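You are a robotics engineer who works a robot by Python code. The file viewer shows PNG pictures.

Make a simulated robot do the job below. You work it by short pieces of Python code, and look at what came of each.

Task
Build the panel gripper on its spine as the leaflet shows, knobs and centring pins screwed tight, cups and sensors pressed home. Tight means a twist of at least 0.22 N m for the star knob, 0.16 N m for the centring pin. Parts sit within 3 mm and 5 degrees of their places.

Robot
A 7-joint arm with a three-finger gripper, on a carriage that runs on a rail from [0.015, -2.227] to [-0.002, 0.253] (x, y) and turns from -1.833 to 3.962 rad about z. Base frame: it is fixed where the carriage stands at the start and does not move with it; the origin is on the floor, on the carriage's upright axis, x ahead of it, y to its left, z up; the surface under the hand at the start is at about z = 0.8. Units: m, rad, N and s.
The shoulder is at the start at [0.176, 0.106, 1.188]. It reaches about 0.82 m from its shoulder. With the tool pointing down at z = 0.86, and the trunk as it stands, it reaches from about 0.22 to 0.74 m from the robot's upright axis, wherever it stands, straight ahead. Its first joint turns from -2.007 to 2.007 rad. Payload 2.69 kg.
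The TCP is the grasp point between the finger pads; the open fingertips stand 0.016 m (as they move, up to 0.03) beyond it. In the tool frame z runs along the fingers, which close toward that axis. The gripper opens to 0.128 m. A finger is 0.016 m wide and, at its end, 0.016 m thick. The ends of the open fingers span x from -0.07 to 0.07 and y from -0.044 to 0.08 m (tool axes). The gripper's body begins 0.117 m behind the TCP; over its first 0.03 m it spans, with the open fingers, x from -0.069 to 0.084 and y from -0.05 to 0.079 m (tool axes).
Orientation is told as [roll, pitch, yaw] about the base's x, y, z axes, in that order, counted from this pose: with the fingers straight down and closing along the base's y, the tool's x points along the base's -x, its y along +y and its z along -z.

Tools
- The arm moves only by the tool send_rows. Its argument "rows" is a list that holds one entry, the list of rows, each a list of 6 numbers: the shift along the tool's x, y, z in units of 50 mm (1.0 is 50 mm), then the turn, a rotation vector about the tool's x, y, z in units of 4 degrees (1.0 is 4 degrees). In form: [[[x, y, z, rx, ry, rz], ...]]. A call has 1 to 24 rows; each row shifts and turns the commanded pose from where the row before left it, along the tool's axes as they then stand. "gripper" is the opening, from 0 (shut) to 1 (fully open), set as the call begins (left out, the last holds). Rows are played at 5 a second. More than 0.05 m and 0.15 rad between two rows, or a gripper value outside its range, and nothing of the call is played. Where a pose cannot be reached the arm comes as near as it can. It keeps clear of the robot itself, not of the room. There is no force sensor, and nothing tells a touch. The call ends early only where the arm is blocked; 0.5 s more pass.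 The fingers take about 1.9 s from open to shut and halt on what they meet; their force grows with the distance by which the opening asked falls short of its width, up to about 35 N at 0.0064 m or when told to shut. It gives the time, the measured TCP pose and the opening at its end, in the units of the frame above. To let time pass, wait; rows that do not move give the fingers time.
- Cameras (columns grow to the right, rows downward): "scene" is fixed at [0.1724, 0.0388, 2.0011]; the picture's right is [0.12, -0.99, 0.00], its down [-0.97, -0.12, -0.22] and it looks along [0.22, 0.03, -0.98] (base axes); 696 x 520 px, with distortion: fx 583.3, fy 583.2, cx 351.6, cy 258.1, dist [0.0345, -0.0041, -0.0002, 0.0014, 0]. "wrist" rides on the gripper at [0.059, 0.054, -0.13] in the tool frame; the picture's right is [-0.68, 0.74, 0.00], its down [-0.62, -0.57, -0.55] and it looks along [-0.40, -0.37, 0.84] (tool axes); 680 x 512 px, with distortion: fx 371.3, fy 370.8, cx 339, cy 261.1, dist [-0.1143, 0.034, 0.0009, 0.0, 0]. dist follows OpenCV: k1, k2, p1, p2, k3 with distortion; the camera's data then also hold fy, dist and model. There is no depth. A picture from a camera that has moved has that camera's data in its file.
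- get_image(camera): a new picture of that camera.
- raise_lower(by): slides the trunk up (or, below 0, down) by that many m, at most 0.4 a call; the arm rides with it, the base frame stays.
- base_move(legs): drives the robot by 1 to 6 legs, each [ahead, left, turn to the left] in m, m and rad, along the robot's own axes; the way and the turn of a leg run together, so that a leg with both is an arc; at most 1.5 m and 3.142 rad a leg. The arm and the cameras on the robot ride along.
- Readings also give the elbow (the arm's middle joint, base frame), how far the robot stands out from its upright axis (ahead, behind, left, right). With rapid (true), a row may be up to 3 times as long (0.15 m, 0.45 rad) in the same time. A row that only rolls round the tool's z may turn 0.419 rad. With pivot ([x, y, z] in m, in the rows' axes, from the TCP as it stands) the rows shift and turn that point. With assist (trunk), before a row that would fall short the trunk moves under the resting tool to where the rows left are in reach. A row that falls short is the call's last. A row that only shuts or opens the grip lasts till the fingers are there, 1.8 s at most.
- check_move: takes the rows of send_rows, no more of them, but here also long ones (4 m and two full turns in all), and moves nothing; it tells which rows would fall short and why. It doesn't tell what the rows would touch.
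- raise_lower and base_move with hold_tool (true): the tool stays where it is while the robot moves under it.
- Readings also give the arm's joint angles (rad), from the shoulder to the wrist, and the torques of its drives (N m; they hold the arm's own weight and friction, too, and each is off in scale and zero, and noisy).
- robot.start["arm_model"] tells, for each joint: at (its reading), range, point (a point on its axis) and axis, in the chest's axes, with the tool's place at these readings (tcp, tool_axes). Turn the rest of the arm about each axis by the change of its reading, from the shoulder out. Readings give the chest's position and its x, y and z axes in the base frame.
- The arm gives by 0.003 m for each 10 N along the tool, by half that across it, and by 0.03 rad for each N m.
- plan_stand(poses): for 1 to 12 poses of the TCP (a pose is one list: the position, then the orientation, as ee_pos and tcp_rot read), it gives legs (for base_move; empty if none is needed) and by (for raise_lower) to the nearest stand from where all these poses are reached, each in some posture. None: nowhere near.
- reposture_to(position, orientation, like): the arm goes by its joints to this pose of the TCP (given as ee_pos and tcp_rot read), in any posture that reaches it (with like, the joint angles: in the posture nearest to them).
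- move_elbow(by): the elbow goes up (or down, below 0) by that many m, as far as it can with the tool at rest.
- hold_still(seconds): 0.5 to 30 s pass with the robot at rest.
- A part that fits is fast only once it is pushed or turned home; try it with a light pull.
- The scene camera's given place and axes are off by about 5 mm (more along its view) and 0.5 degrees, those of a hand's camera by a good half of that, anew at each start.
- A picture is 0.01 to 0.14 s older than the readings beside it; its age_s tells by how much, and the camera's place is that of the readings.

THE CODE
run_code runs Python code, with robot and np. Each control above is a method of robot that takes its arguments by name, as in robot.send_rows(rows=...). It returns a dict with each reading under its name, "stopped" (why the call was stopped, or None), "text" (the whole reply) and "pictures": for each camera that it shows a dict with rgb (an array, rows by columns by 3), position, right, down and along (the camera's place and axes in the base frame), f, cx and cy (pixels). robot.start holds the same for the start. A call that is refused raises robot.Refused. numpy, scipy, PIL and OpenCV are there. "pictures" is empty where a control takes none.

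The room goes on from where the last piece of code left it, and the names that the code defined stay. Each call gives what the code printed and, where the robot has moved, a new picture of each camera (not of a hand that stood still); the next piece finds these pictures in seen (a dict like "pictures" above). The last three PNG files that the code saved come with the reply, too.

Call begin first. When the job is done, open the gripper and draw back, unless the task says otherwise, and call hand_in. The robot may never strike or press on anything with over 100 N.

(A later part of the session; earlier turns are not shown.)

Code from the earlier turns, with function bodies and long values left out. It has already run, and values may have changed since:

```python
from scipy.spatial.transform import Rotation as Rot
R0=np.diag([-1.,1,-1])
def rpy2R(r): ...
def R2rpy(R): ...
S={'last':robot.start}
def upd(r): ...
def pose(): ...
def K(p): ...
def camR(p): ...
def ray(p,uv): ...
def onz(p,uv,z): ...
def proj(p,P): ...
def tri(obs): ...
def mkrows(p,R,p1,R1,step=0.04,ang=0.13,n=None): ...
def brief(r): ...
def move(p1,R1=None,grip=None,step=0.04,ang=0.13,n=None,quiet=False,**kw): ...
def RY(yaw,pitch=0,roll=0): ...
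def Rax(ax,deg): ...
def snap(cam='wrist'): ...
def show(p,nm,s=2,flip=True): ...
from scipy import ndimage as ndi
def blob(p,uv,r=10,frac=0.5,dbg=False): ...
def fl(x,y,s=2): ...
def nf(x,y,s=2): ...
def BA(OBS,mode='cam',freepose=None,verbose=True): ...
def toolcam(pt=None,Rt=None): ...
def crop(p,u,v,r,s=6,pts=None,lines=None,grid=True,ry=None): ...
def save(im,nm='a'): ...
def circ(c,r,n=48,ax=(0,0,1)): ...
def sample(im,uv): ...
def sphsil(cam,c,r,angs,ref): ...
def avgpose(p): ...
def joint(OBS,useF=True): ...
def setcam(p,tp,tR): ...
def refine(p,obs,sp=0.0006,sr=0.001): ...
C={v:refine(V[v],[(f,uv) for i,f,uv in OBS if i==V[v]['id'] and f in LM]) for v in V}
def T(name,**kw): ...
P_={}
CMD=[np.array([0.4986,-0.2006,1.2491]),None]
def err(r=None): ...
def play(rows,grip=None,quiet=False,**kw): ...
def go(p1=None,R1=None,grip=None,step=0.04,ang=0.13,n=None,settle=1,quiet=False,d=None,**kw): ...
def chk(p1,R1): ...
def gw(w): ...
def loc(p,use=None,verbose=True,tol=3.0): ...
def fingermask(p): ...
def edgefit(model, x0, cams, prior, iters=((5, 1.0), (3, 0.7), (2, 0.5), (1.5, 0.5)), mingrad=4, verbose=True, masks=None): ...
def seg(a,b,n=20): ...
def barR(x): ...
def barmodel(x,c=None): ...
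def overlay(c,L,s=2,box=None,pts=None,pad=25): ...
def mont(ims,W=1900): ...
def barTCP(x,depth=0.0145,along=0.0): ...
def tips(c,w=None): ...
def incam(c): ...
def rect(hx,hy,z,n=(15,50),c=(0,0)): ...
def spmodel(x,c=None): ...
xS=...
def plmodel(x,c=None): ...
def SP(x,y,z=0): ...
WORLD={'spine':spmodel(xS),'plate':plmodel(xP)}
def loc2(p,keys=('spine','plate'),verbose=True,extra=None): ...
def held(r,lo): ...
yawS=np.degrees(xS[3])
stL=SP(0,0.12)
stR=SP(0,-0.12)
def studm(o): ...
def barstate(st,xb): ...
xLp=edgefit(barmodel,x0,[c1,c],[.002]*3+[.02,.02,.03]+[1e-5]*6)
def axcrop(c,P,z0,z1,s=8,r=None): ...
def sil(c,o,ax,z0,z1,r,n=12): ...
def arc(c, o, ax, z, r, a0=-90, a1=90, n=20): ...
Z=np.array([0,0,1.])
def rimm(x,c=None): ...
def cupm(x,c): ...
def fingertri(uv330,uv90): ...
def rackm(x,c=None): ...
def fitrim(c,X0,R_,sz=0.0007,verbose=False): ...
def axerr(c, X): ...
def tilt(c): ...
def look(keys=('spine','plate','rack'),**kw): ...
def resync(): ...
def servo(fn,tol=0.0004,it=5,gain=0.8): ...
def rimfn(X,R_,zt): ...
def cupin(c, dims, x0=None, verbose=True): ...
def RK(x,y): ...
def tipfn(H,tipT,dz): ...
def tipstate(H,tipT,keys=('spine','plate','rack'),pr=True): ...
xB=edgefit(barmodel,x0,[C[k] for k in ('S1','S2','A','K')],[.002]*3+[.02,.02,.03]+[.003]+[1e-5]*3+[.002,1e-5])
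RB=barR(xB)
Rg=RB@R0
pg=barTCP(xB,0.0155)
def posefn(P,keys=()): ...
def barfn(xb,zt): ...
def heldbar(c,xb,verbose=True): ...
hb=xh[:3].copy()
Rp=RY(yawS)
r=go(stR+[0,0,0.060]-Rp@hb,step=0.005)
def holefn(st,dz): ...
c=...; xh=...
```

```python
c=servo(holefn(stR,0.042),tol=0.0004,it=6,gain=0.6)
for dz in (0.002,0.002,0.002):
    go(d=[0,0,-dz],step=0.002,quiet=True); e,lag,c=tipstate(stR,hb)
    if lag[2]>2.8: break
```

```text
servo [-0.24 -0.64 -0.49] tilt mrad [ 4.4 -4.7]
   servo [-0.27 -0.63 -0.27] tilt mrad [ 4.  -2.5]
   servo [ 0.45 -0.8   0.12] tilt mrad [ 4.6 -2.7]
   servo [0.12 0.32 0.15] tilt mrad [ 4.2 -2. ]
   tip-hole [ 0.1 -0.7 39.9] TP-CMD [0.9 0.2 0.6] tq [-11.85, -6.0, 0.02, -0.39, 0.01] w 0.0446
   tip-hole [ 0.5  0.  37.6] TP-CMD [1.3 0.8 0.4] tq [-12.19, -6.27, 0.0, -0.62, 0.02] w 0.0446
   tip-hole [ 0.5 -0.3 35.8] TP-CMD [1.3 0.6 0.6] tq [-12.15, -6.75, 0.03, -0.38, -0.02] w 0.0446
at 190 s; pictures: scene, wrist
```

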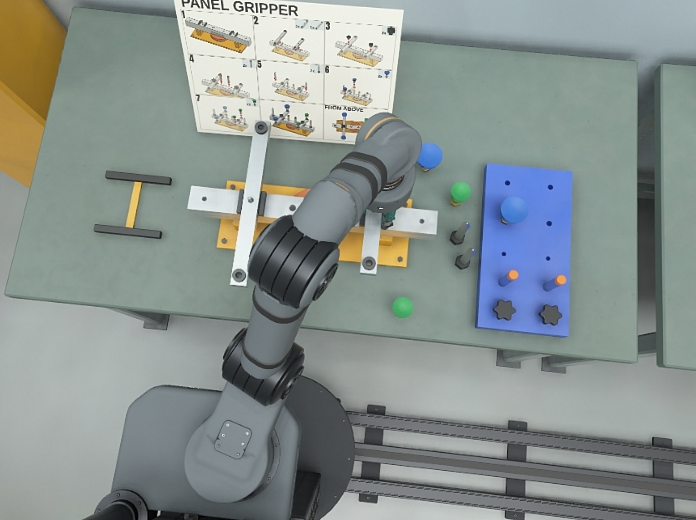

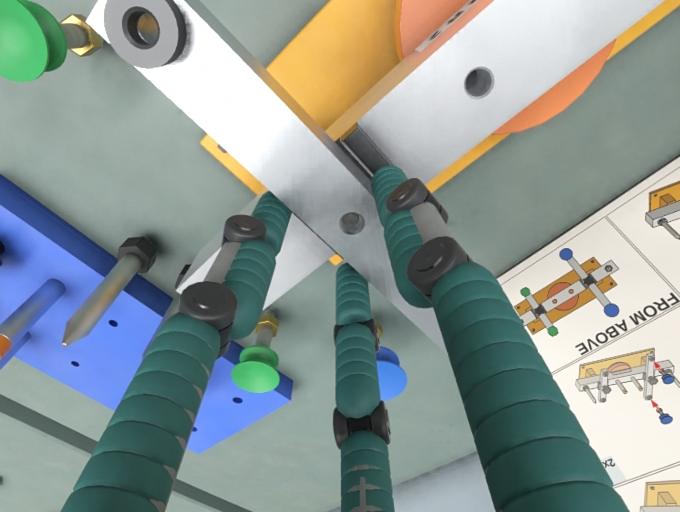

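```python
for dz in (0.004,0.003,0.0025):
    go(d=[0,0,-dz],step=0.002,quiet=True); e,lag,c=tipstate(stR,hb)
    if lag[2]>2.8: raise RuntimeError('contact')
go(grip=gw(0.050),settle=3); go(grip=gw(0.064)); go(d=[0,0,0.05],step=0.015); c1=look()
go(d=[-0.02,0.02,0.05],grip=gw(0.11)); c=look()
x0=np.r_[stR+[0,0,0.02],xS[3],0,0,xB[6:]]
xBp=edgefit(barmodel,x0,[c1,c],[.002]*3+[.02,.02,.03]+[1e-5]*6); print((xBp[:3]-stR)*1000)
save(overlay(c,barmodel(xBp),2,box=[0,0,680,512]))
```

```text
tip-hole [ 0.6 -0.5 31.1] TP-CMD [ 1.4  0.3 -0.2] tq [-12.61, -6.4, 0.11, -0.53, 0.0] w 0.0446
   tip-hole [-0.1 -0.8 28.5] TP-CMD [0.7 0.  0.3] tq [-11.9, -6.24, -0.11, -0.2, -0.02] w 0.0446
   tip-hole [ 0.2  0.3 26.3] TP-CMD [1.  1.2 0.5] tq [-12.42, -5.99, -0.08, -0.33, 0.0] w 0.0446
t 193.9 pos [0.5198 0.019  0.9452] rpy [-0.2  0.1  0.6] grip 0.05 err mm [1.  1.4 0.4] mrad [-3.  1.  3.] q [0.271, 0.197, 0.344, 1.773, -0.332, 1.203, -0.805]
t 194.9 pos [0.5197 0.0192 0.9456] rpy [-0.2  0.1  0.6] grip 0.0643 err mm [0.9 1.6 0.8] mrad [-3.  1.  3.] q [0.271, 0.195, 0.344, 1.773, -0.333, 1.204, -0.805]
t 196.1 pos [0.5198 0.0184 0.9956] rpy [-0.2 -0.2  0.5] grip 0.0643 err mm [1.  0.8 0.8] mrad [-4. -3.  0.] q [0.293, 0.164, 0.29, 1.634, -0.415, 1.438, -0.876]
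loc2 119 dev [ 0.1 -0.6  0.4 -0.4  0.3  0.4] TP [0.5204 0.0187 0.9954] TP-CMD [1.6 1.1 0.6] rot [-3.8 -2.6  1.6]
t 197.1 pos [0.5009 0.0395 1.0454] rpy [-0.3 -0.3  0.5] grip 0.1096 err mm [2.1 1.9 0.6] mrad [-6. -5.  0.] q [0.291, 0.136, 0.173, 1.585, -0.497, 1.649, -0.932]
loc2 120 dev [ 0.6 -0.2  1.4 -0.2 -0.3  0.5] TP [0.5007 0.0381 1.0457] TP-CMD [1.8 0.6 0.9] rot [-4.9 -4.4  1.7]
fit [ 0.5193  0.0257  0.9228 -0.0044 -0.007  -0.0047  0.1232  0.0303  0.0076  0.0125  0.105   0.0052] sd [0.0001 0.     0.0002 0.0007 0.002  0.0058 0.     0.     0.     0.     0.     0.    ] n 315 med px 0.11179122119528029
[-0.4964  0.0299 20.0046]
at 197 s; pictures: scene, wrist, a.png
```

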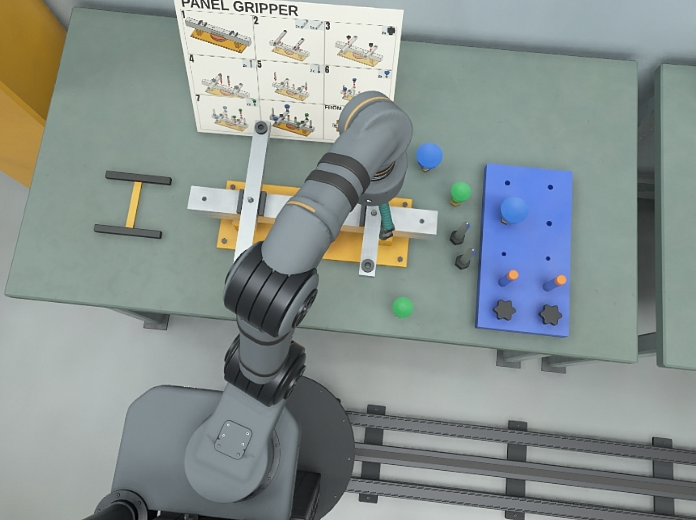

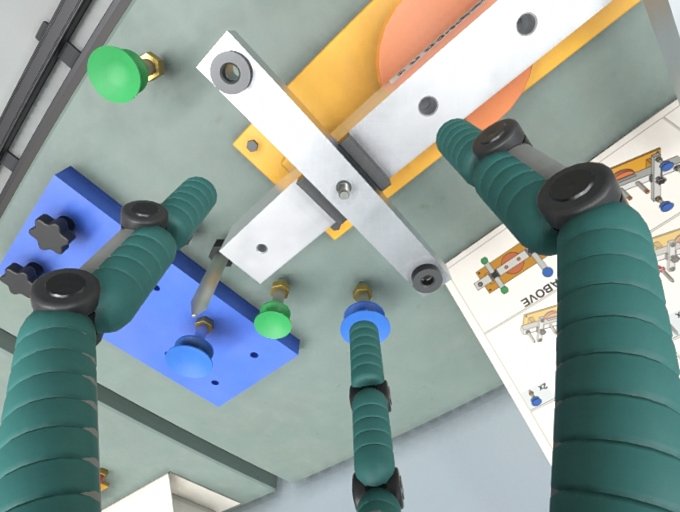

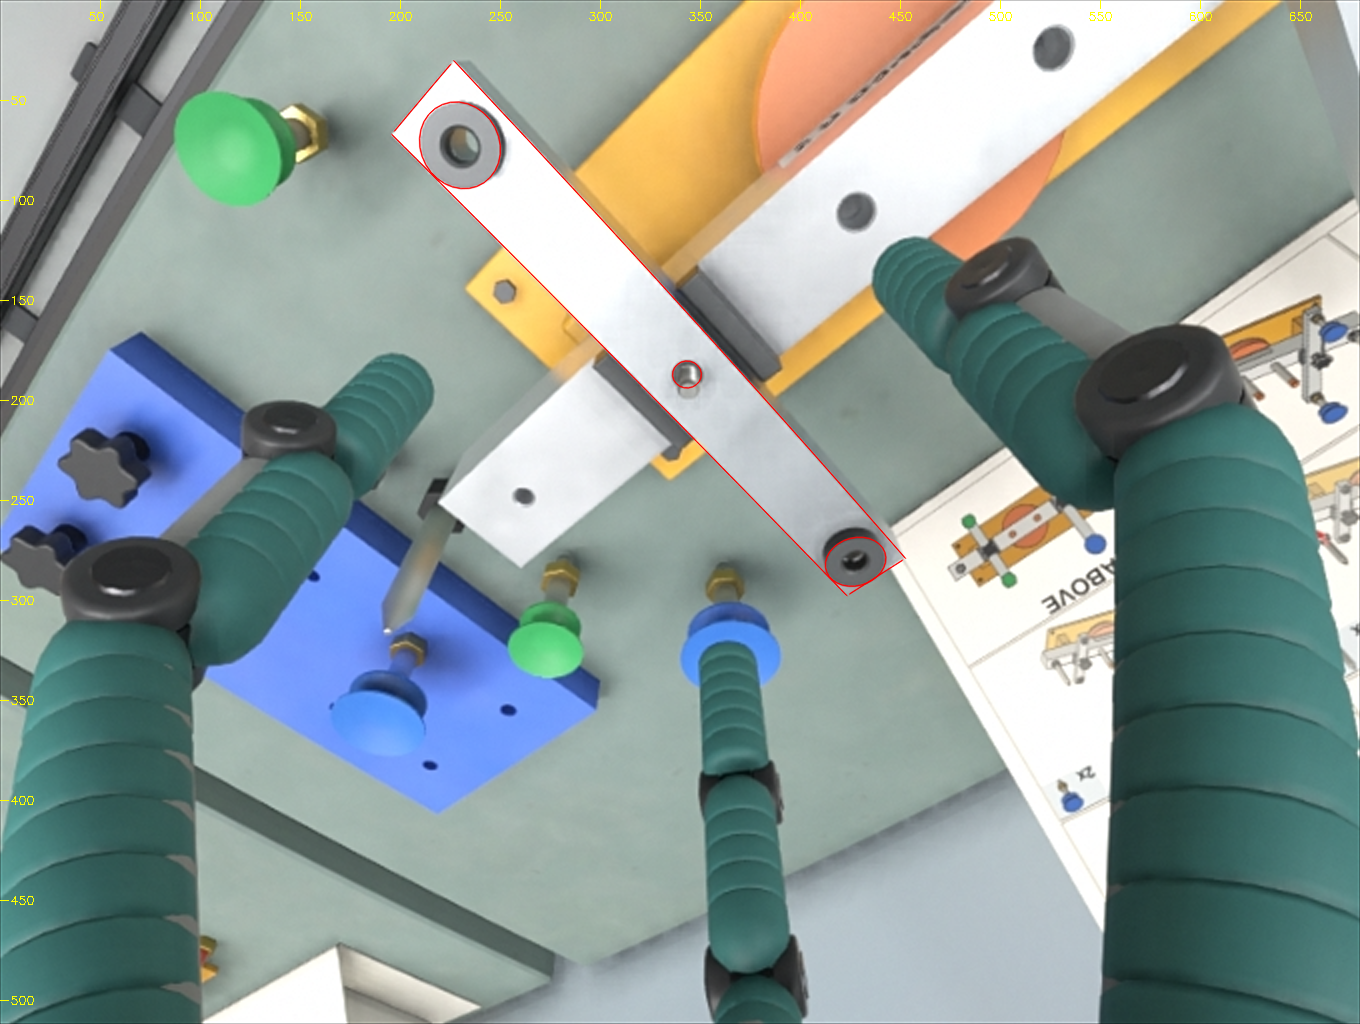

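```python
WORLD['bars']=barmodel(xLp)[:4]+barmodel(xLp)[5:]+barmodel(xBp)[:4]+barmodel(xBp)[5:]
r=upd(robot.base_move(legs=[[0,-0.17,0]])); print(r['robot x, y, heading'],r['ee_pos'],r['stopped']); resync()
go([0.42,-0.17,1.03],RY(-20),grip=gw(0.09)); C['K1']=look()
go([0.375,-0.28,0.98],RY(-50)); C['K2']=look()
go([0.36,-0.29,0.96],RY(40)); C['K3']=look()
ims=[]
for k in ('K1','K2','K3'):
    for n in ('knob1','knob2'):
        u,v=proj(C[k],P_[n]-[0,0,0.01]); ims.append(crop(C[k],u,v,50,6))
save(mont(ims))
```

```text
[-0.0022, 0.0511, 0.002] [0.5023, -0.1307, 1.0453] None
t 200.4 pos [ 0.4192 -0.1686  1.0302] rpy [ -0.1   0.  -20.2] grip 0.0895 err mm [-0.8  1.4  0.2] mrad [-1.  0. -4.] q [0.361, 0.286, -0.005, 1.874, -0.443, 1.515, -0.737]
loc2 122 dev [ 0.1 -0.5  1.  -0.4  0.5  0.4] TP [ 0.4196 -0.1689  1.0304] TP-CMD [-0.4  1.1  0.4] rot [-0.2  1.  -2.7]
t 201.9 pos [ 0.3753 -0.2787  0.9777] rpy [  0.3   0.  -50.2] grip 0.0895 err mm [ 0.3  1.3 -2.3] mrad [ 4. -5. -3.] q [0.501, 0.461, 0.176, 1.873, -0.354, 1.288, -0.449]
loc2 123 dev [-0.3  0.3  0.1 -0.2 -0.6  0.3] TP [ 0.3752 -0.279   0.9783] TP-CMD [ 0.2  1.  -1.7] rot [ 3.9 -3.9 -3.4]
t 204.8 pos [ 0.3592 -0.2887  0.9616] rpy [-0.2  0.1 40.3] grip 0.0895 err mm [-0.8  1.3  1.6] mrad [-4. -0.  5.] q [0.756, 0.136, 0.159, 1.979, -0.323, 1.178, -1.916]
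loc2 124 dev [-0.2  0.4  0.3 -0.2 -0.5 -0.8] TP [ 0.3604 -0.2897  0.9607] TP-CMD [0.4 0.3 0.7] rot [-4.   0.3  4.9]
at 205 s; pictures: scene, wrist, a.png
```

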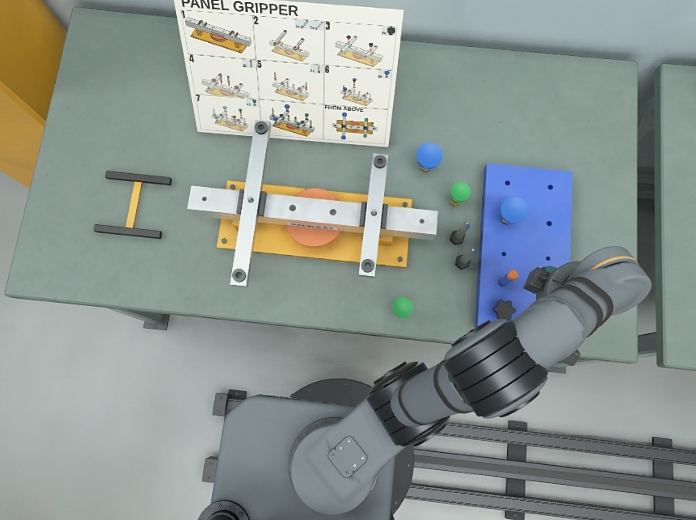

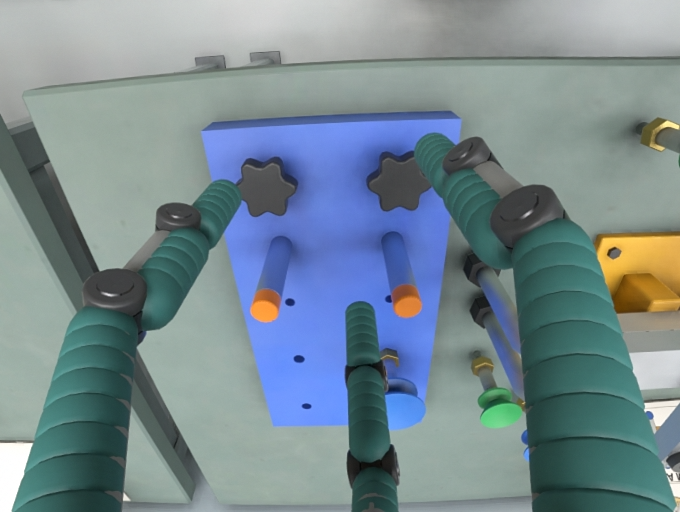

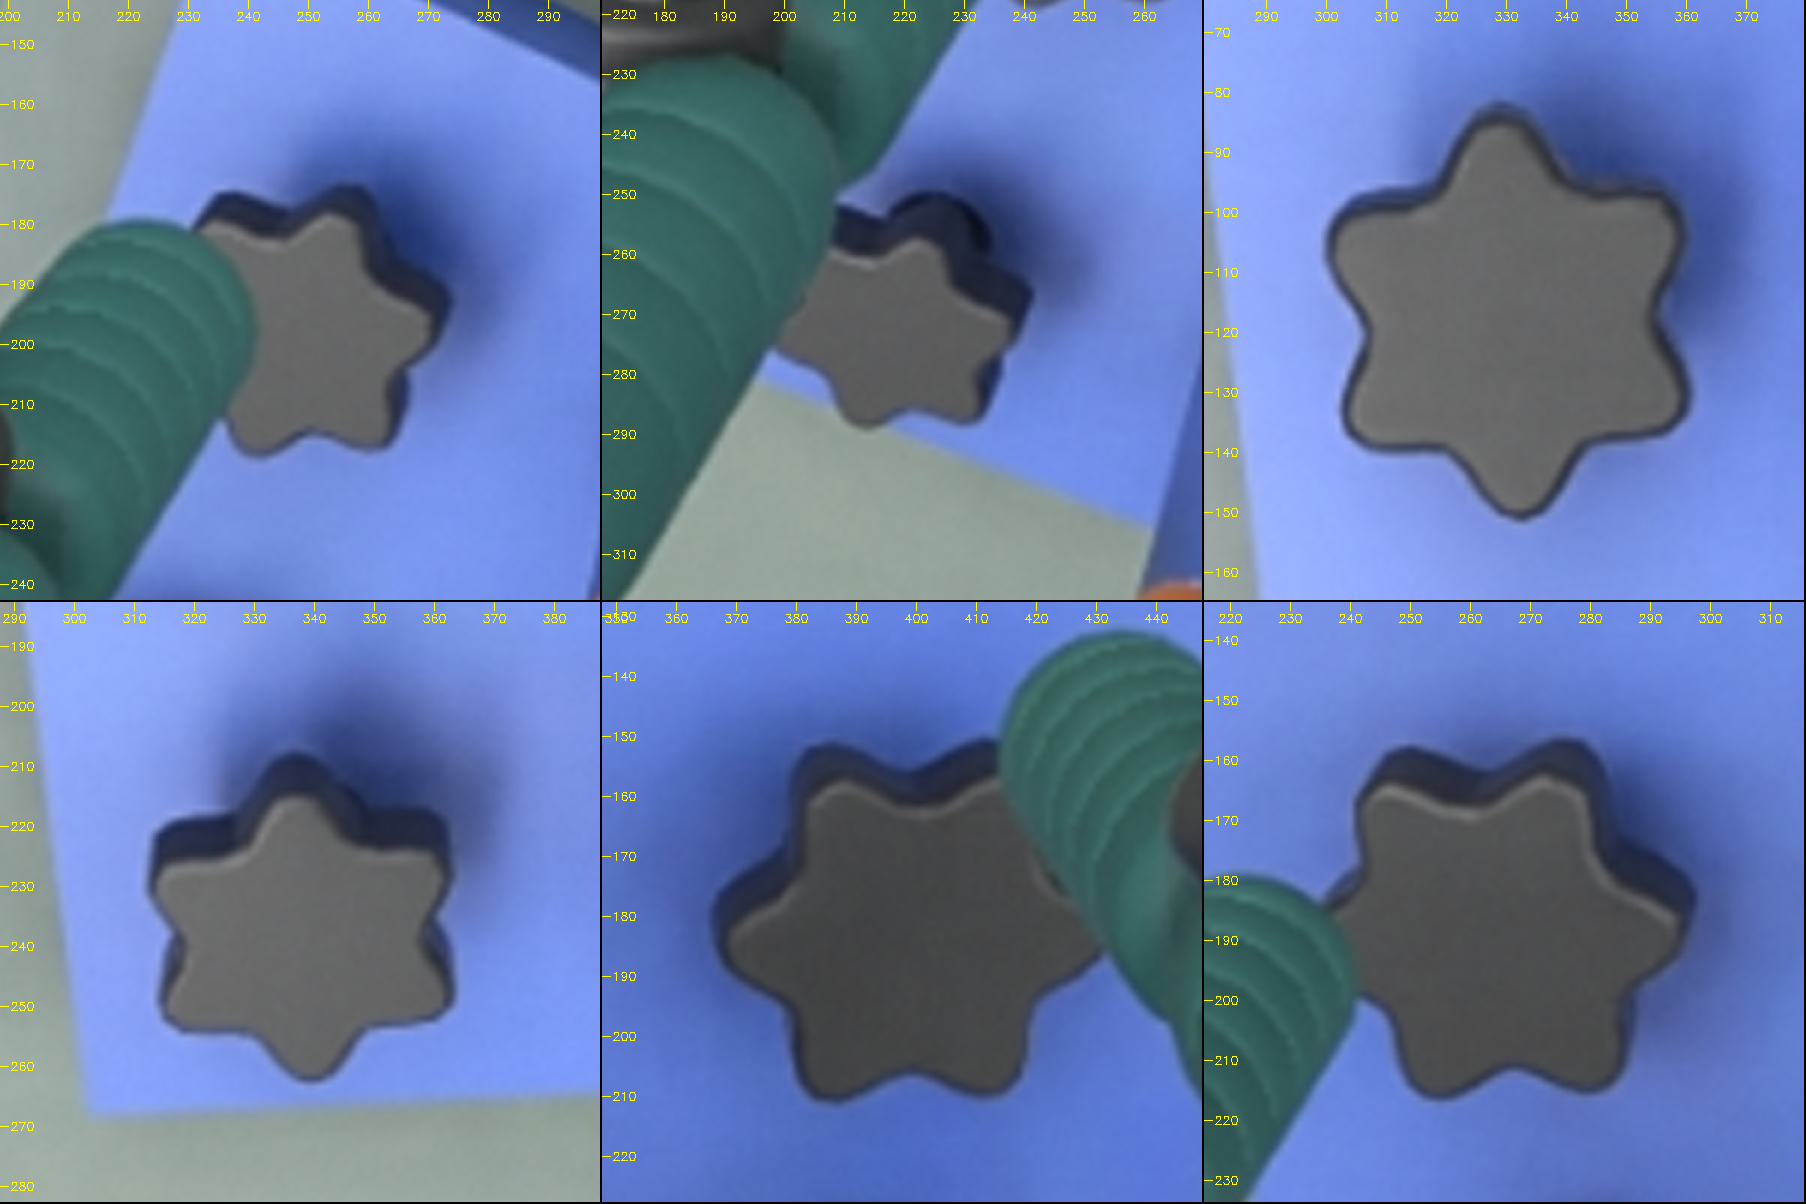

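```python
TH=np.linspace(0,2*np.pi,121)
def star(r0,a,b): 
    r=r0+a*np.cos(6*TH)+b*np.cos(12*TH); return np.c_[r*np.cos(TH),r*np.sin(TH),0*TH]
def knobm(x,c,sel=None):
    # x: top centre(3), phi, r0,a,b,h, tiltx,tilty
    R=Rot.from_rotvec([x[8],x[9],0]).as_matrix()@Rot.from_euler('z',x[3]).as_matrix()
    P=star(*x[4:7]); 
    if sel is None: return [P@R.T+x[:3],(P-[0,0,x[7]])@R.T+x[:3]]
    return [(P[i]-[0,0,x[7]*f])@R.T+x[:3] for i,f in sel]
def knobsel(x,c):
    T_=knobm(x,c)[0]; t=np.gradient(T_,axis=0); n=np.cross(t,Z); n/=np.linalg.norm(n,axis=1)[:,None]
    v=c['position']-T_; v[:,2]=0; f=(n*v).sum(1)/np.linalg.norm(v,axis=1)
    rad=T_-x[:3]; fr=(rad*v).sum(1)/np.linalg.norm(v,axis=1)/np.linalg.norm(rad,axis=1)
    out=[]
    for m,fl_ in (((f<-0.05)&(fr<0.1),0),((f>0.3)&(fr>0.2),1),((f>0.6)&(fr>0.3),0)):
        lab,k=ndi.label(m)
        out+=[(np.where(lab==i)[0],fl_) for i in range(1,k+1) if (lab==i).sum()>=3]
    return out
def fitknob(cams,x0,prior,verbose=True,iters=((3,0.8),(2,0.6),(1.5,0.5),(1.5,0.5))):
    x=np.array(x0,float)
    for rep in range(2):
        sels={id(c):knobsel(x,c) for c in cams}; xx=x.copy()
        x=edgefit(lambda x,c:knobm(x,c,sels[id(c)]),x,cams,prior,iters=iters,verbose=verbose and rep==1)
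    return x
a=onz(C['K2'],(329,82),0.861)-P_['knob1']; b=onz(C['K2'],(339,262),0.861)-P_['knob2']; print(a,b)
KN={}
for n,v in(('knob1',a),('knob2',b)):
    KN[n]=fitknob([C[k] for k in ('K1','K2','K3','D','E')],np.r_[P_[n],np.arctan2(v[1],v[0]),0.0195,0.003,0,0.014,0,0],[.002]*3+[.1]+[.002]*3+[.004]+[1e-4]*2)
save(mont([overlay(C[k],knobm(KN[n],C[k]),6,pad=12) for k in ('K2','K3','D') for n in KN]))
```

```text
[0.0011 0.0223 0.0002] [ 0.     -0.0208 -0.    ]
fit [ 0.372  -0.2504  0.8619  1.5812  0.0185  0.0028  0.0001  0.0125  0.      0.    ] sd [0.     0.     0.0001 0.0028 0.     0.     0.     0.0002 0.0001 0.0001] n 564 med px 0.29635215524583447
fit [ 0.3727 -0.3404  0.8616 -1.5622  0.0184  0.0028  0.0001  0.0127  0.      0.    ] sd [0.     0.0001 0.0001 0.0029 0.     0.     0.     0.0002 0.0001 0.0001] n 563 med px 0.11593518301802941
at 205 s; pictures: a.png
```

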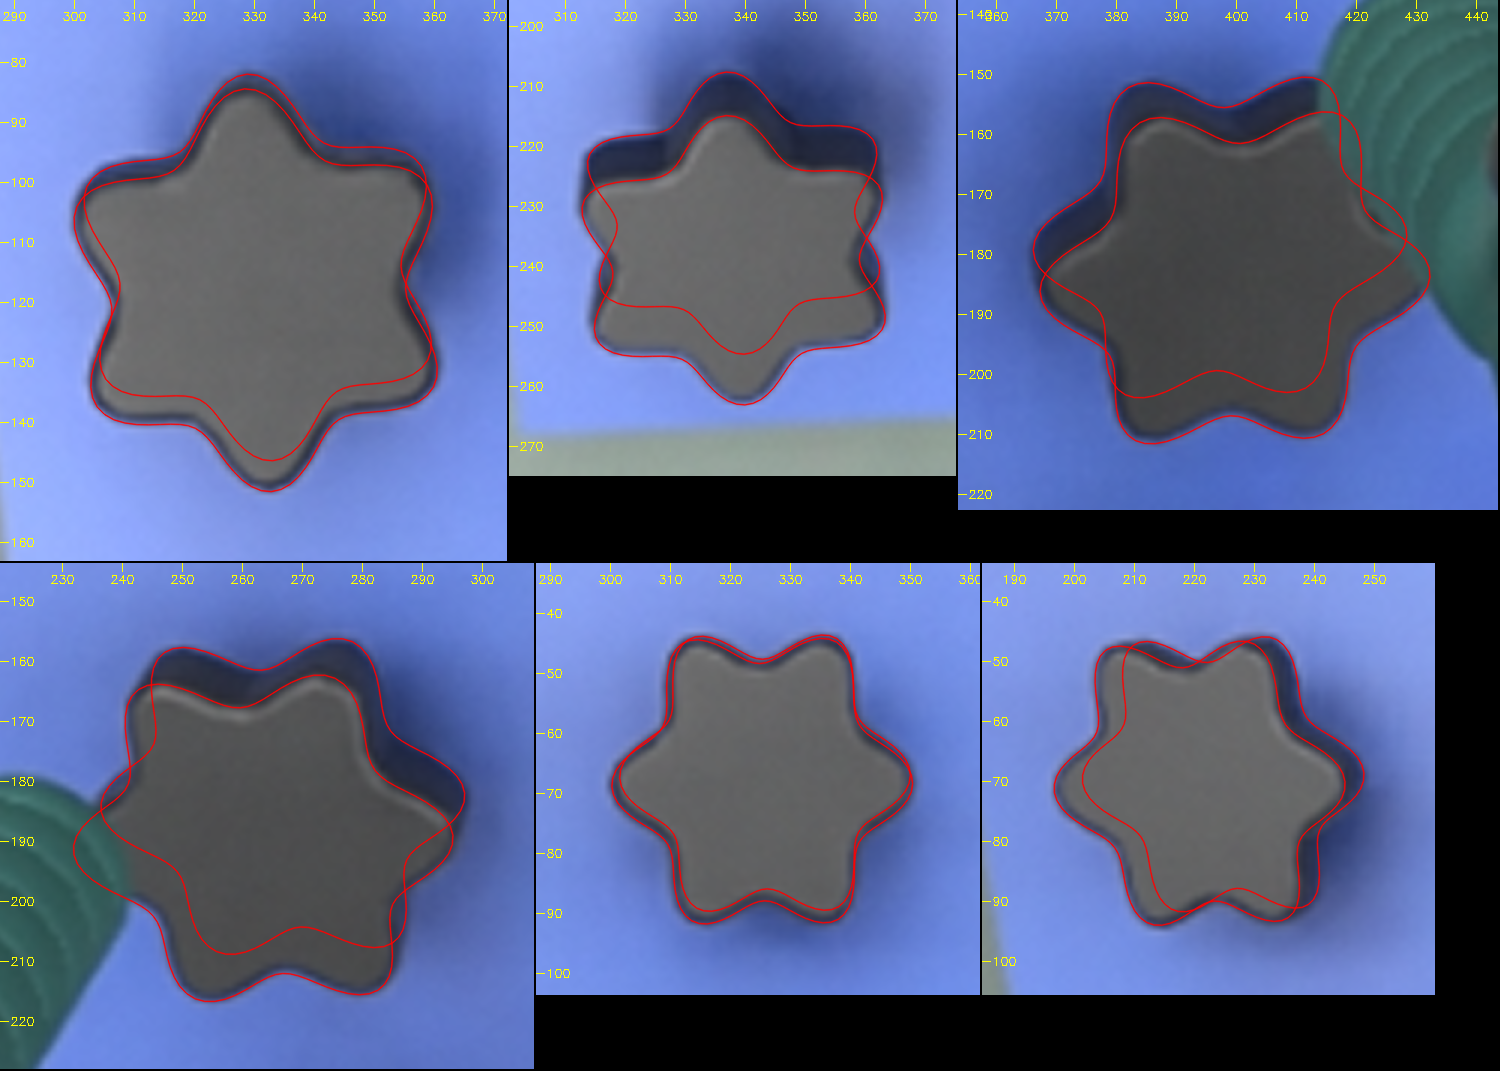

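```python
KD=np.array([0.01845,0.0028,0.0001,0.0126])
def knobat(c,X,phi,sz=0.0007,st=1e-4,verbose=False,wide=True):
    x0=np.r_[X,phi,KD,0,0]
    it=((5,1.0),(3,0.8),(2,0.6),(1.5,0.5)) if wide else ((3,0.8),(2,0.6),(1.5,0.5))
    return fitknob([c],x0,[.002,.002,sz,.1]+[1e-6]*4+[st]*2,verbose=verbose,iters=it)
def knobfn(X,phi,zt):
    def fn():
        c=look(verbose=False); x=knobat(c,X,phi); e,z=axerr(c,x[:3]); e[2]=zt-z; return e,c
    return fn
def pickknob(n):
    X=KN[n][:3]; phi=KN[n][3]; yw=(np.degrees(phi)-90+30)%60-30-30
    print('yaw',yw)
    go([X[0],X[1],0.97],RY(yw),grip=gw(0.05))
    go(X+[0,0,0.036],step=0.015); c=servo(knobfn(X,phi,0.036),tol=0.001,it=3)
    go(d=[0,0,-0.026],step=0.006); c=servo(knobfn(X,phi,0.010),tol=0.0005,it=4,gain=0.6)
    go(grip=gw(0.04)); r=go(grip=0,settle=2)
    return c
c0=pickknob('knob1'); c=look(); x=knobat(c,KN['knob1'][:3],KN['knob1'][3],verbose=True); print(axerr(c,x[:3]))
save(np.hstack([overlay(cc,knobm(x,cc)[:1],5,pad=30) for cc in (c0,c)]))
```

```text
yaw -29.403152601071596
t 207.4 pos [ 0.3706 -0.2495  0.9702] rpy [  0.1  -0.3 -29.5] grip 0.0497 err mm [-1.4  0.9  0.2] mrad [-2. -5. -1.] q [0.51, 0.396, 0.098, 2.014, -0.33, 1.204, -0.724]
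t 208.9 pos [ 0.371  -0.2509  0.8993] rpy [  0.1  -0.1 -29.4] grip 0.0497 err mm [-1.  -0.5  1.4] mrad [ 0. -1.  0.] q [0.48, 0.442, 0.243, 2.168, -0.222, 0.852, -0.632]
   servo [ 0.26  0.88 -1.9 ] tilt mrad [0.8 1. ]
   servo [ 0.28 -0.04 -0.75] tilt mrad [ 1.2 -0.4]
t 210.8 pos [ 0.3715 -0.2499  0.8708] rpy [  0.1  -0.1 -29.4] grip 0.0497 err mm [-0.7 -0.2  0.4] mrad [ 0. -1.  0.] q [0.468, 0.457, 0.309, 2.213, -0.185, 0.719, -0.597]
   servo [-0.33 -0.45 -0.7 ] tilt mrad [0.1 0.5]
   servo [ 0.78 -0.26 -0.54] tilt mrad [1.4 0. ]
   servo [-0.33 -0.48  0.37] tilt mrad [ 0.9 -0.4]
   servo [-0.3  -0.47  0.32] tilt mrad [ 1.2 -0.7]
t 213.0 pos [ 0.3725 -0.2499  0.8702] rpy [  0.1  -0.1 -29.3] grip 0.0394 err mm [0.3 0.5 0.3] mrad [-0. -2.  2.] q [0.466, 0.457, 0.312, 2.215, -0.183, 0.712, -0.597]
t 214.2 pos [ 0.3725 -0.2499  0.8701] rpy [  0.1  -0.1 -29.3] grip 0.0384 err mm [0.3 0.5 0.2] mrad [-0. -2.  2.] q [0.466, 0.457, 0.312, 2.215, -0.183, 0.712, -0.597]
loc2 131 dev [-0.   0.8 -1.6 -0.9 -0.3 -0.2] TP [ 0.3723 -0.2504  0.8703] TP-CMD [ 0.1 -0.   0.4] rot [-0.7 -0.9  0.5]
fit [ 0.3725 -0.251   0.8606  1.5779  0.0184  0.0028  0.0001  0.0126  0.      0.    ] sd [0.0001 0.0001 0.0003 0.0041 0.     0.     0.     0.     0.0001 0.0001] n 81 med px 0.12011173007377417
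(array([ 0.0001, -0.0006,  0.    ]), np.float64(0.009622076116131311))
at 214 s; pictures: scene, wrist, a.png
```

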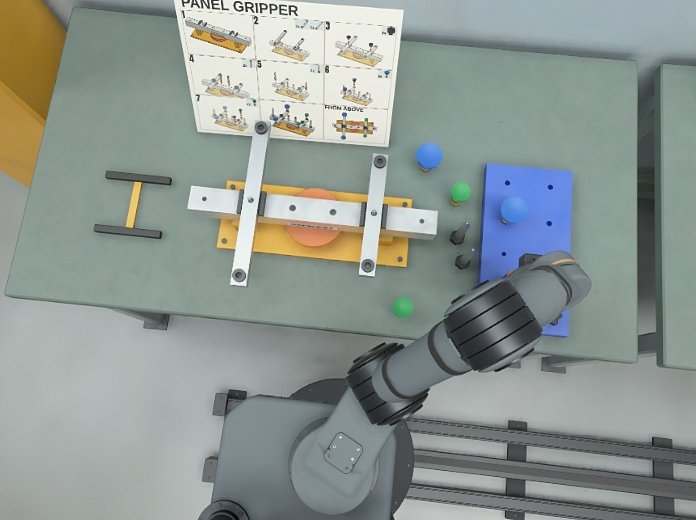

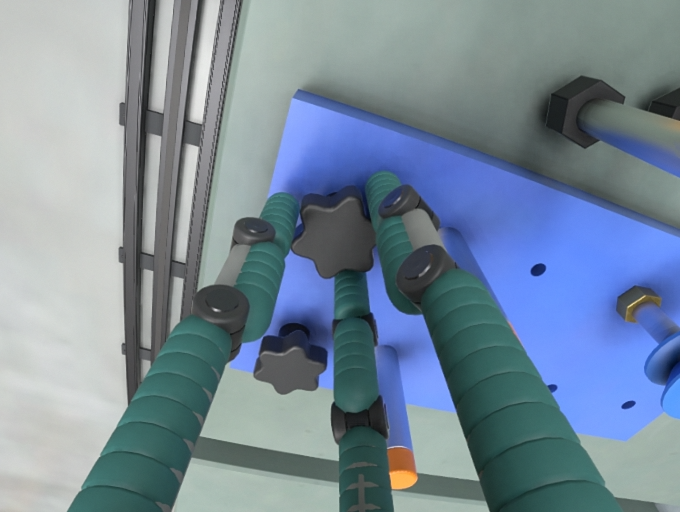

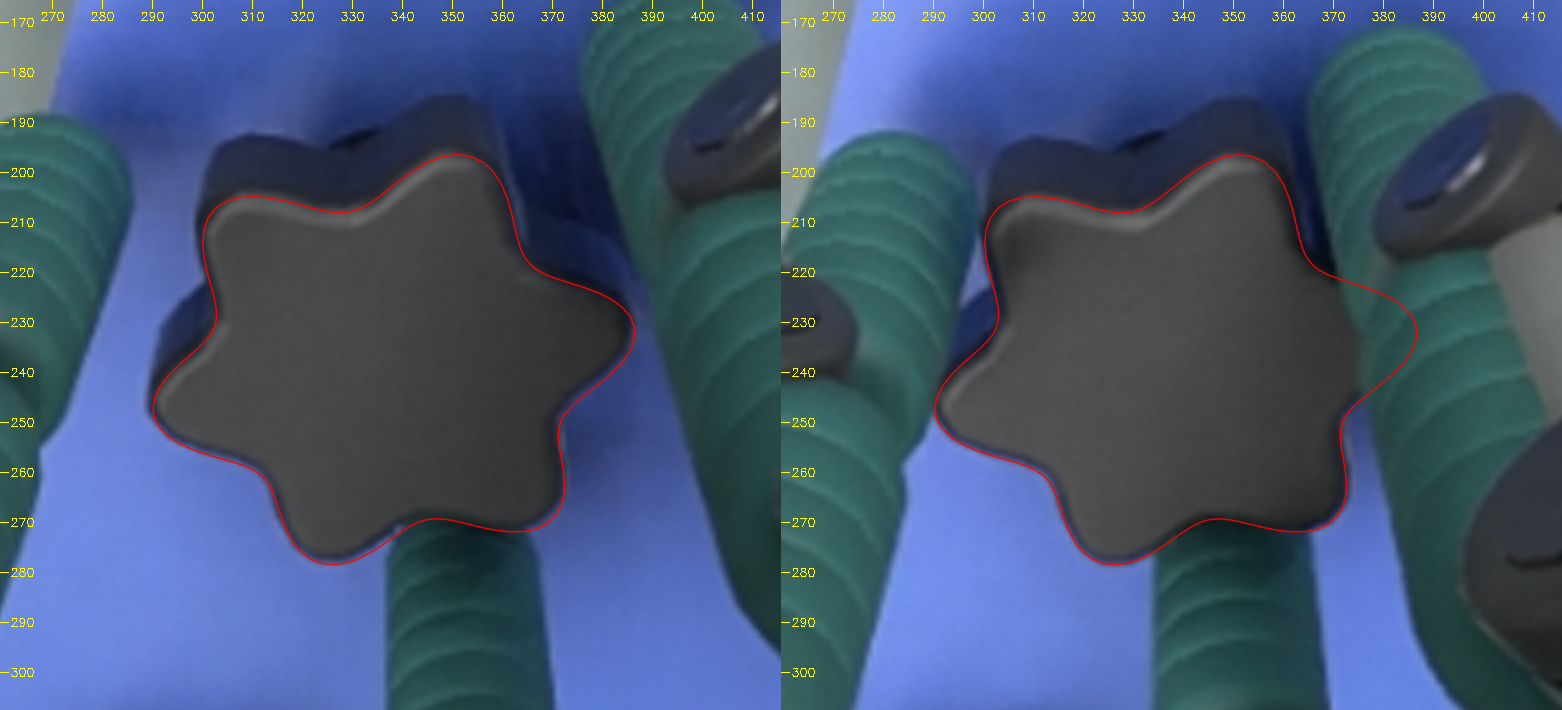

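```python
kT=c['TR'].T@(x[:3]-c['TP']); print(kT)
r=go(d=[0,0,0.012],step=0.003); held(r,0.03)
r=go(d=[0,0,0.06],step=0.008); held(r,0.03); c=look(); 
def knobin(c,kT,phi,verbose=True):
    x=knobat(c,c['TP']+c['TR']@kT,phi,sz=0.002,st=0.02,verbose=verbose); return c['TR'].T@(x[:3]-c['TP']),x
print(knobin(c,kT,KN['knob1'][3]))
save(crop(c,340,240,110,4))
r=go(d=[0,0,0.07],step=0.012); held(r,0.03)
r=go([stL[0],stL[1],1.012],RY(50),step=0.02); held(r,0.03)
r=go([stL[0],stL[1],1.0],RY(140)); held(r,0.03); print(r['text'])
```

```text
[-0.0004 -0.0004  0.0096]
t 215.5 pos [ 0.3721 -0.2496  0.8815] rpy [  0.1  -0.1 -29.4] grip 0.0384 err mm [-0.1  0.8 -0.4] mrad [-0. -2.  0.] q [0.471, 0.45, 0.279, 2.197, -0.199, 0.771, -0.611]
t 217.6 pos [ 0.3727 -0.2508  0.9429] rpy [  0.1  -0.1 -29.3] grip 0.0384 err mm [ 0.5 -0.4  1. ] mrad [-0. -2.  2.] q [0.499, 0.41, 0.147, 2.08, -0.288, 1.068, -0.684]
loc2 132 dev [-0.1  0.3 -1.9 -0.   0.3 -0.5] TP [ 0.3727 -0.2507  0.9424] TP-CMD [ 0.5 -0.2  0.5] rot [-0.5 -0.8  0.4]
fit [ 0.3732 -0.2509  0.9332  1.5624  0.0185  0.0028  0.0001  0.0126 -0.0129  0.0574] sd [0.0001 0.0002 0.0004 0.0052 0.     0.     0.     0.     0.0086 0.0118] n 76 med px 0.2656728335216881
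(array([-0.0006,  0.0001,  0.0092]), array([ 0.3732, -0.2509,  0.9332,  1.5624,  0.0185,  0.0028,  0.0001,  0.0126, -0.0129,  0.0574]))
t 219.4 pos [ 0.3716 -0.2505  1.011 ] rpy [  0.1  -0.1 -29.4] grip 0.0384 err mm [-0.6 -0.1 -0.9] mrad [ 0. -1.  0.] q [0.534, 0.358, 0.056, 1.885, -0.407, 1.421, -0.787]
t 225.8 pos [0.5183 0.2665 1.0143] rpy [-0.1 -0.2 49.9] grip 0.0384 err mm [0.3 0.8 2.3] mrad [ 2. -4. -2.] q [-0.333, -0.162, 0.293, 1.553, -0.45, 1.536, -0.826]
t 228.8 pos [0.5195 0.2662 1.0011] rpy [  0.3   0.  139.7] grip 0.0384 err mm [1.5 0.5 1.1] mrad [-4.  3. -4.] q [-0.141, -0.435, 0.342, 1.531, -0.443, 1.515, -2.304]
t: 228.8
ee_pos: [0.5195, 0.2662, 1.0011]
tcp_rot: [0.005, 0.0, 2.439]
grip_width: 0.0384
joint angles: [-0.141, -0.435, 0.342, 1.531, -0.443, 1.515, -2.304]
joint torques: [0.06, -0.68, -11.19, -5.93, -0.14, -0.22, 0.02]
elbow: [0.3235, 0.142, 1.3134]
joints allow a turn about the tool's z of: [5.76, -0.698]
trunk travel left (down, up): [-0.675, 0.315]
robot x, y, heading: [0.0, 0.0487, -0.0]
stands out: [0.589, 0.218, 0.415, 2.486]
chest position: [0.001, 0.0484, 1.0568]
chest axes: [[1.0, 0.0, 0.0], [0.0, 1.0, 0.0], [0.0, 0.0, 1.0]]
at 229 s; pictures: scene, wrist, a.png
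```

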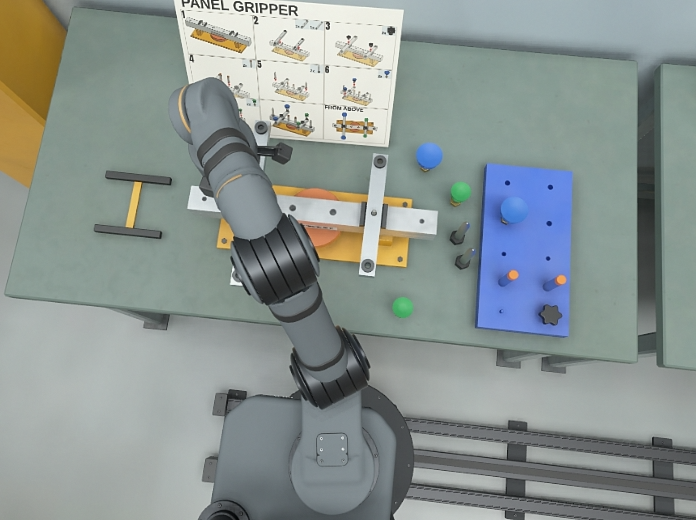

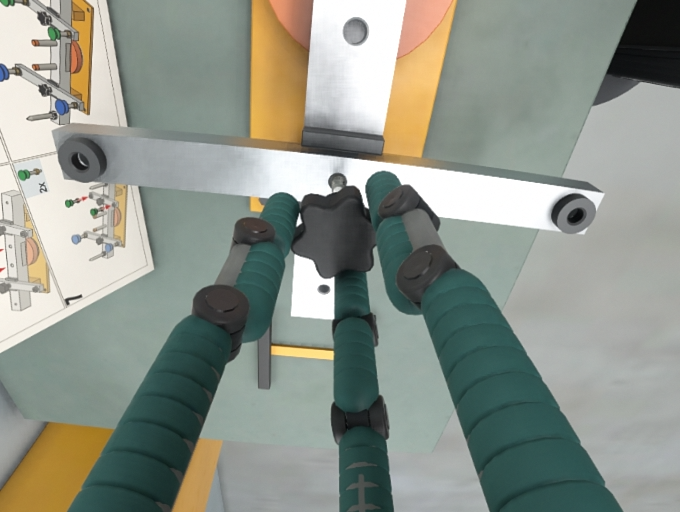

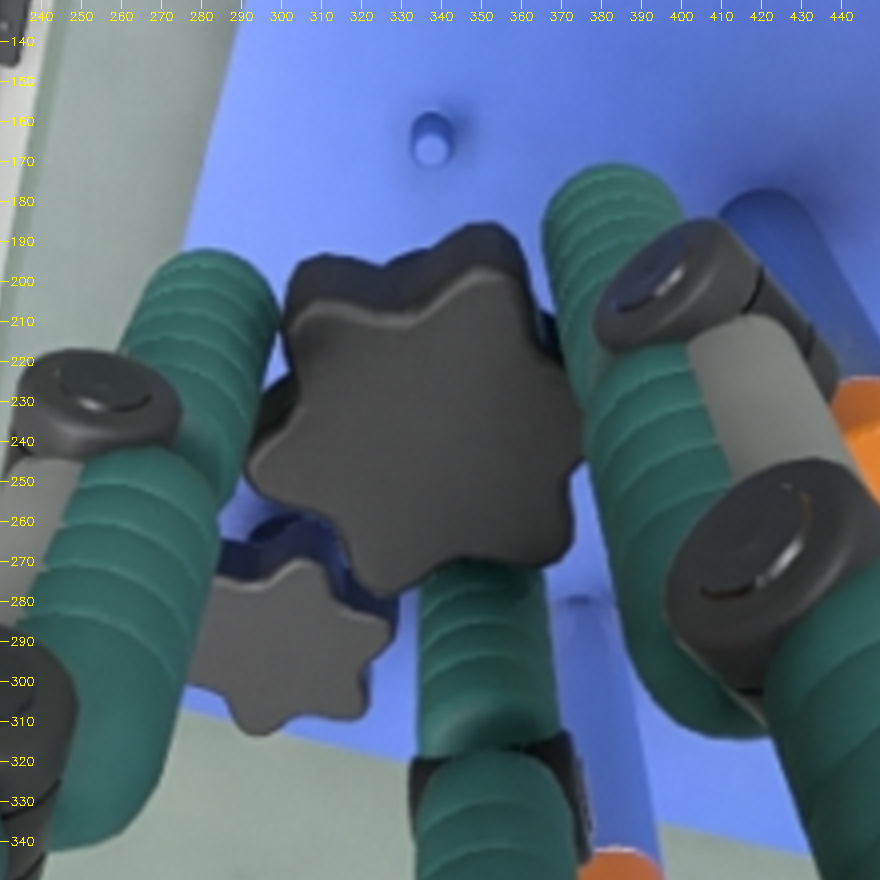

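```python
def look(keys=('spine','plate','rack','bars'),**kw): return loc2(snap(),keys=keys,**kw)
def tipstate(H,tipT,keys=('spine','plate','rack','bars'),pr=True):
    c=look(keys=keys,verbose=False); e=(c['TP']+c['TR']@tipT-H)*1000; lag=(c['TP']-CMD[0])*1000
    if pr: print('   tip-hole',e.round(1),'TP-CMD',lag.round(1),'yaw',round(np.degrees(S['last']['tcp_rot'][2]),1),'tq',S['last']['joint torques'][2:7],'w',S['last']['grip_width'])
    return e,lag,c
kB=kT+[0,0,0.030]
go(stL+[0,0,0.040]-CMD[1]@kB,step=0.008); c=servo(tipfn(stL,kB,0.036),tol=0.0005,gain=0.7)
e,lag0,c=tipstate(stL,kB)
for i in range(7):
    go(d=[0,0,-0.0015],quiet=True); e,lag,c=tipstate(stL,kB)
    if lag[2]-lag0[2]>1.8: break
```

```text
t 229.9 pos [0.5203 0.2663 0.9829] rpy [  0.3   0.1 140. ] grip 0.0384 err mm [2.3 1.2 0.5] mrad [-6.  2.  1.] q [-0.131, -0.447, 0.356, 1.587, -0.41, 1.426, -2.274]
   servo [-0.32  0.46 -4.28] tilt mrad [-3.  -4.9]
   servo [-0.43  0.53 -1.46] tilt mrad [-2.  -4.6]
   servo [-0.39 -0.55 -0.14] tilt mrad [-3.3 -5.2]
   servo [ 0.67 -0.64 -0.14] tilt mrad [-2.3 -4.7]
   servo [ 0.77  0.36 -0.21] tilt mrad [-1.6 -4.5]
   tip-hole [-0.8 -0.4 36.2] TP-CMD [-0.4 -0.   0.4] yaw 139.9 tq [-11.34, -5.77, -0.04, -0.31, -0.06] w 0.0384
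   tip-hole [-0.7 -0.5 35.1] TP-CMD [-0.3 -0.2  0.8] yaw 139.9 tq [-11.25, -5.53, -0.03, -0.34, 0.0] w 0.0384
   tip-hole [-0.2 -0.4 33.3] TP-CMD [ 0.2 -0.1  0.5] yaw 139.9 tq [-11.54, -5.45, -0.06, -0.35, -0.01] w 0.0384
   tip-hole [-0.2 -0.1 31.5] TP-CMD [0.3 0.2 0.3] yaw 139.9 tq [-11.3, -5.32, -0.04, -0.34, 0.0] w 0.0384
   tip-hole [-0.2 -0.2 30.3] TP-CMD [0.2 0.2 0.5] yaw 139.9 tq [-11.42, -5.35, -0.02, -0.33, -0.01] w 0.0384
   tip-hole [-0.3 -0.2 29. ] TP-CMD [0.2 0.1 0.7] yaw 139.9 tq [-11.34, -5.44, -0.05, -0.32, -0.03] w 0.0384
   tip-hole [-0.4 -0.2 27.3] TP-CMD [0.  0.2 0.5] yaw 139.9 tq [-11.24, -5.38, -0.01, -0.36, 0.04] w 0.0384
   tip-hole [-0.2 -0.1 26.2] TP-CMD [0.2 0.2 1. ] yaw 140.0 tq [-10.87, -5.71, -0.28, -0.09, 0.01] w 0.0384
at 236 s; pictures: scene, wrist
```

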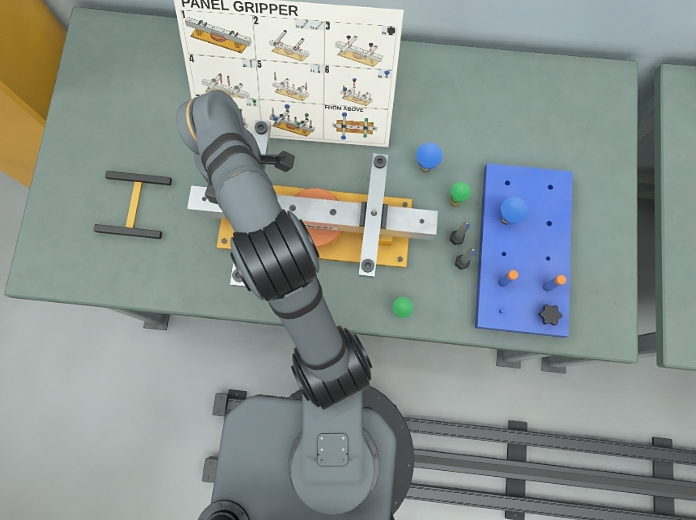

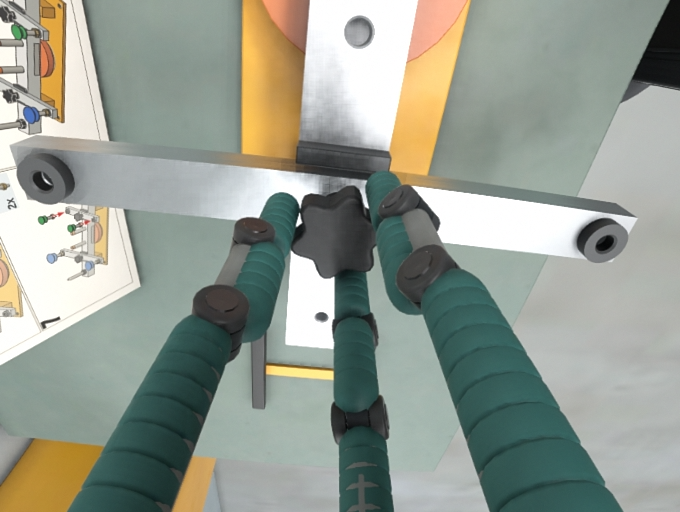

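```python
go(d=[0,0,-0.0015],quiet=True); e,lag,c=tipstate(stL,kB)
go(d=[0,0,-0.001],quiet=True); e,lag,c=tipstate(stL,kB)
def turn(deg,dz=0.0,per=20,settle=1,grip=None):
    n=max(1,int(np.ceil(abs(deg)/per-1e-6)))
    if dz==0: rows=[[0.,0.,0.,0.,0.,deg/n/4]]*n
    else:
        n=max(1,int(np.ceil(abs(deg)/min(per,8.4)-1e-6))); rows=[[0.,0.,dz/n/0.05,0.,0.,deg/n/4]]*n
    return play(rows+[[0.]*6]*settle,grip,quiet=True)
if lag[2]-lag0[2]>1.8:
    for i in range(3):
        turn(30,per=10); e,lag,c=tipstate(stL,kB)
save(crop(c,340,240,110,4))
```

```text
tip-hole [-0.2  0.2 24.8] TP-CMD [0.1 0.5 1. ] yaw 140.0 tq [-10.3, -5.19, -0.33, -0.07, -0.04] w 0.0384
   tip-hole [-0.1  0.2 24.7] TP-CMD [0.3 0.5 2. ] yaw 140.0 tq [-10.81, -4.76, -0.22, -0.1, 0.0] w 0.0384
at 237 s; pictures: scene, wrist, a.png
```

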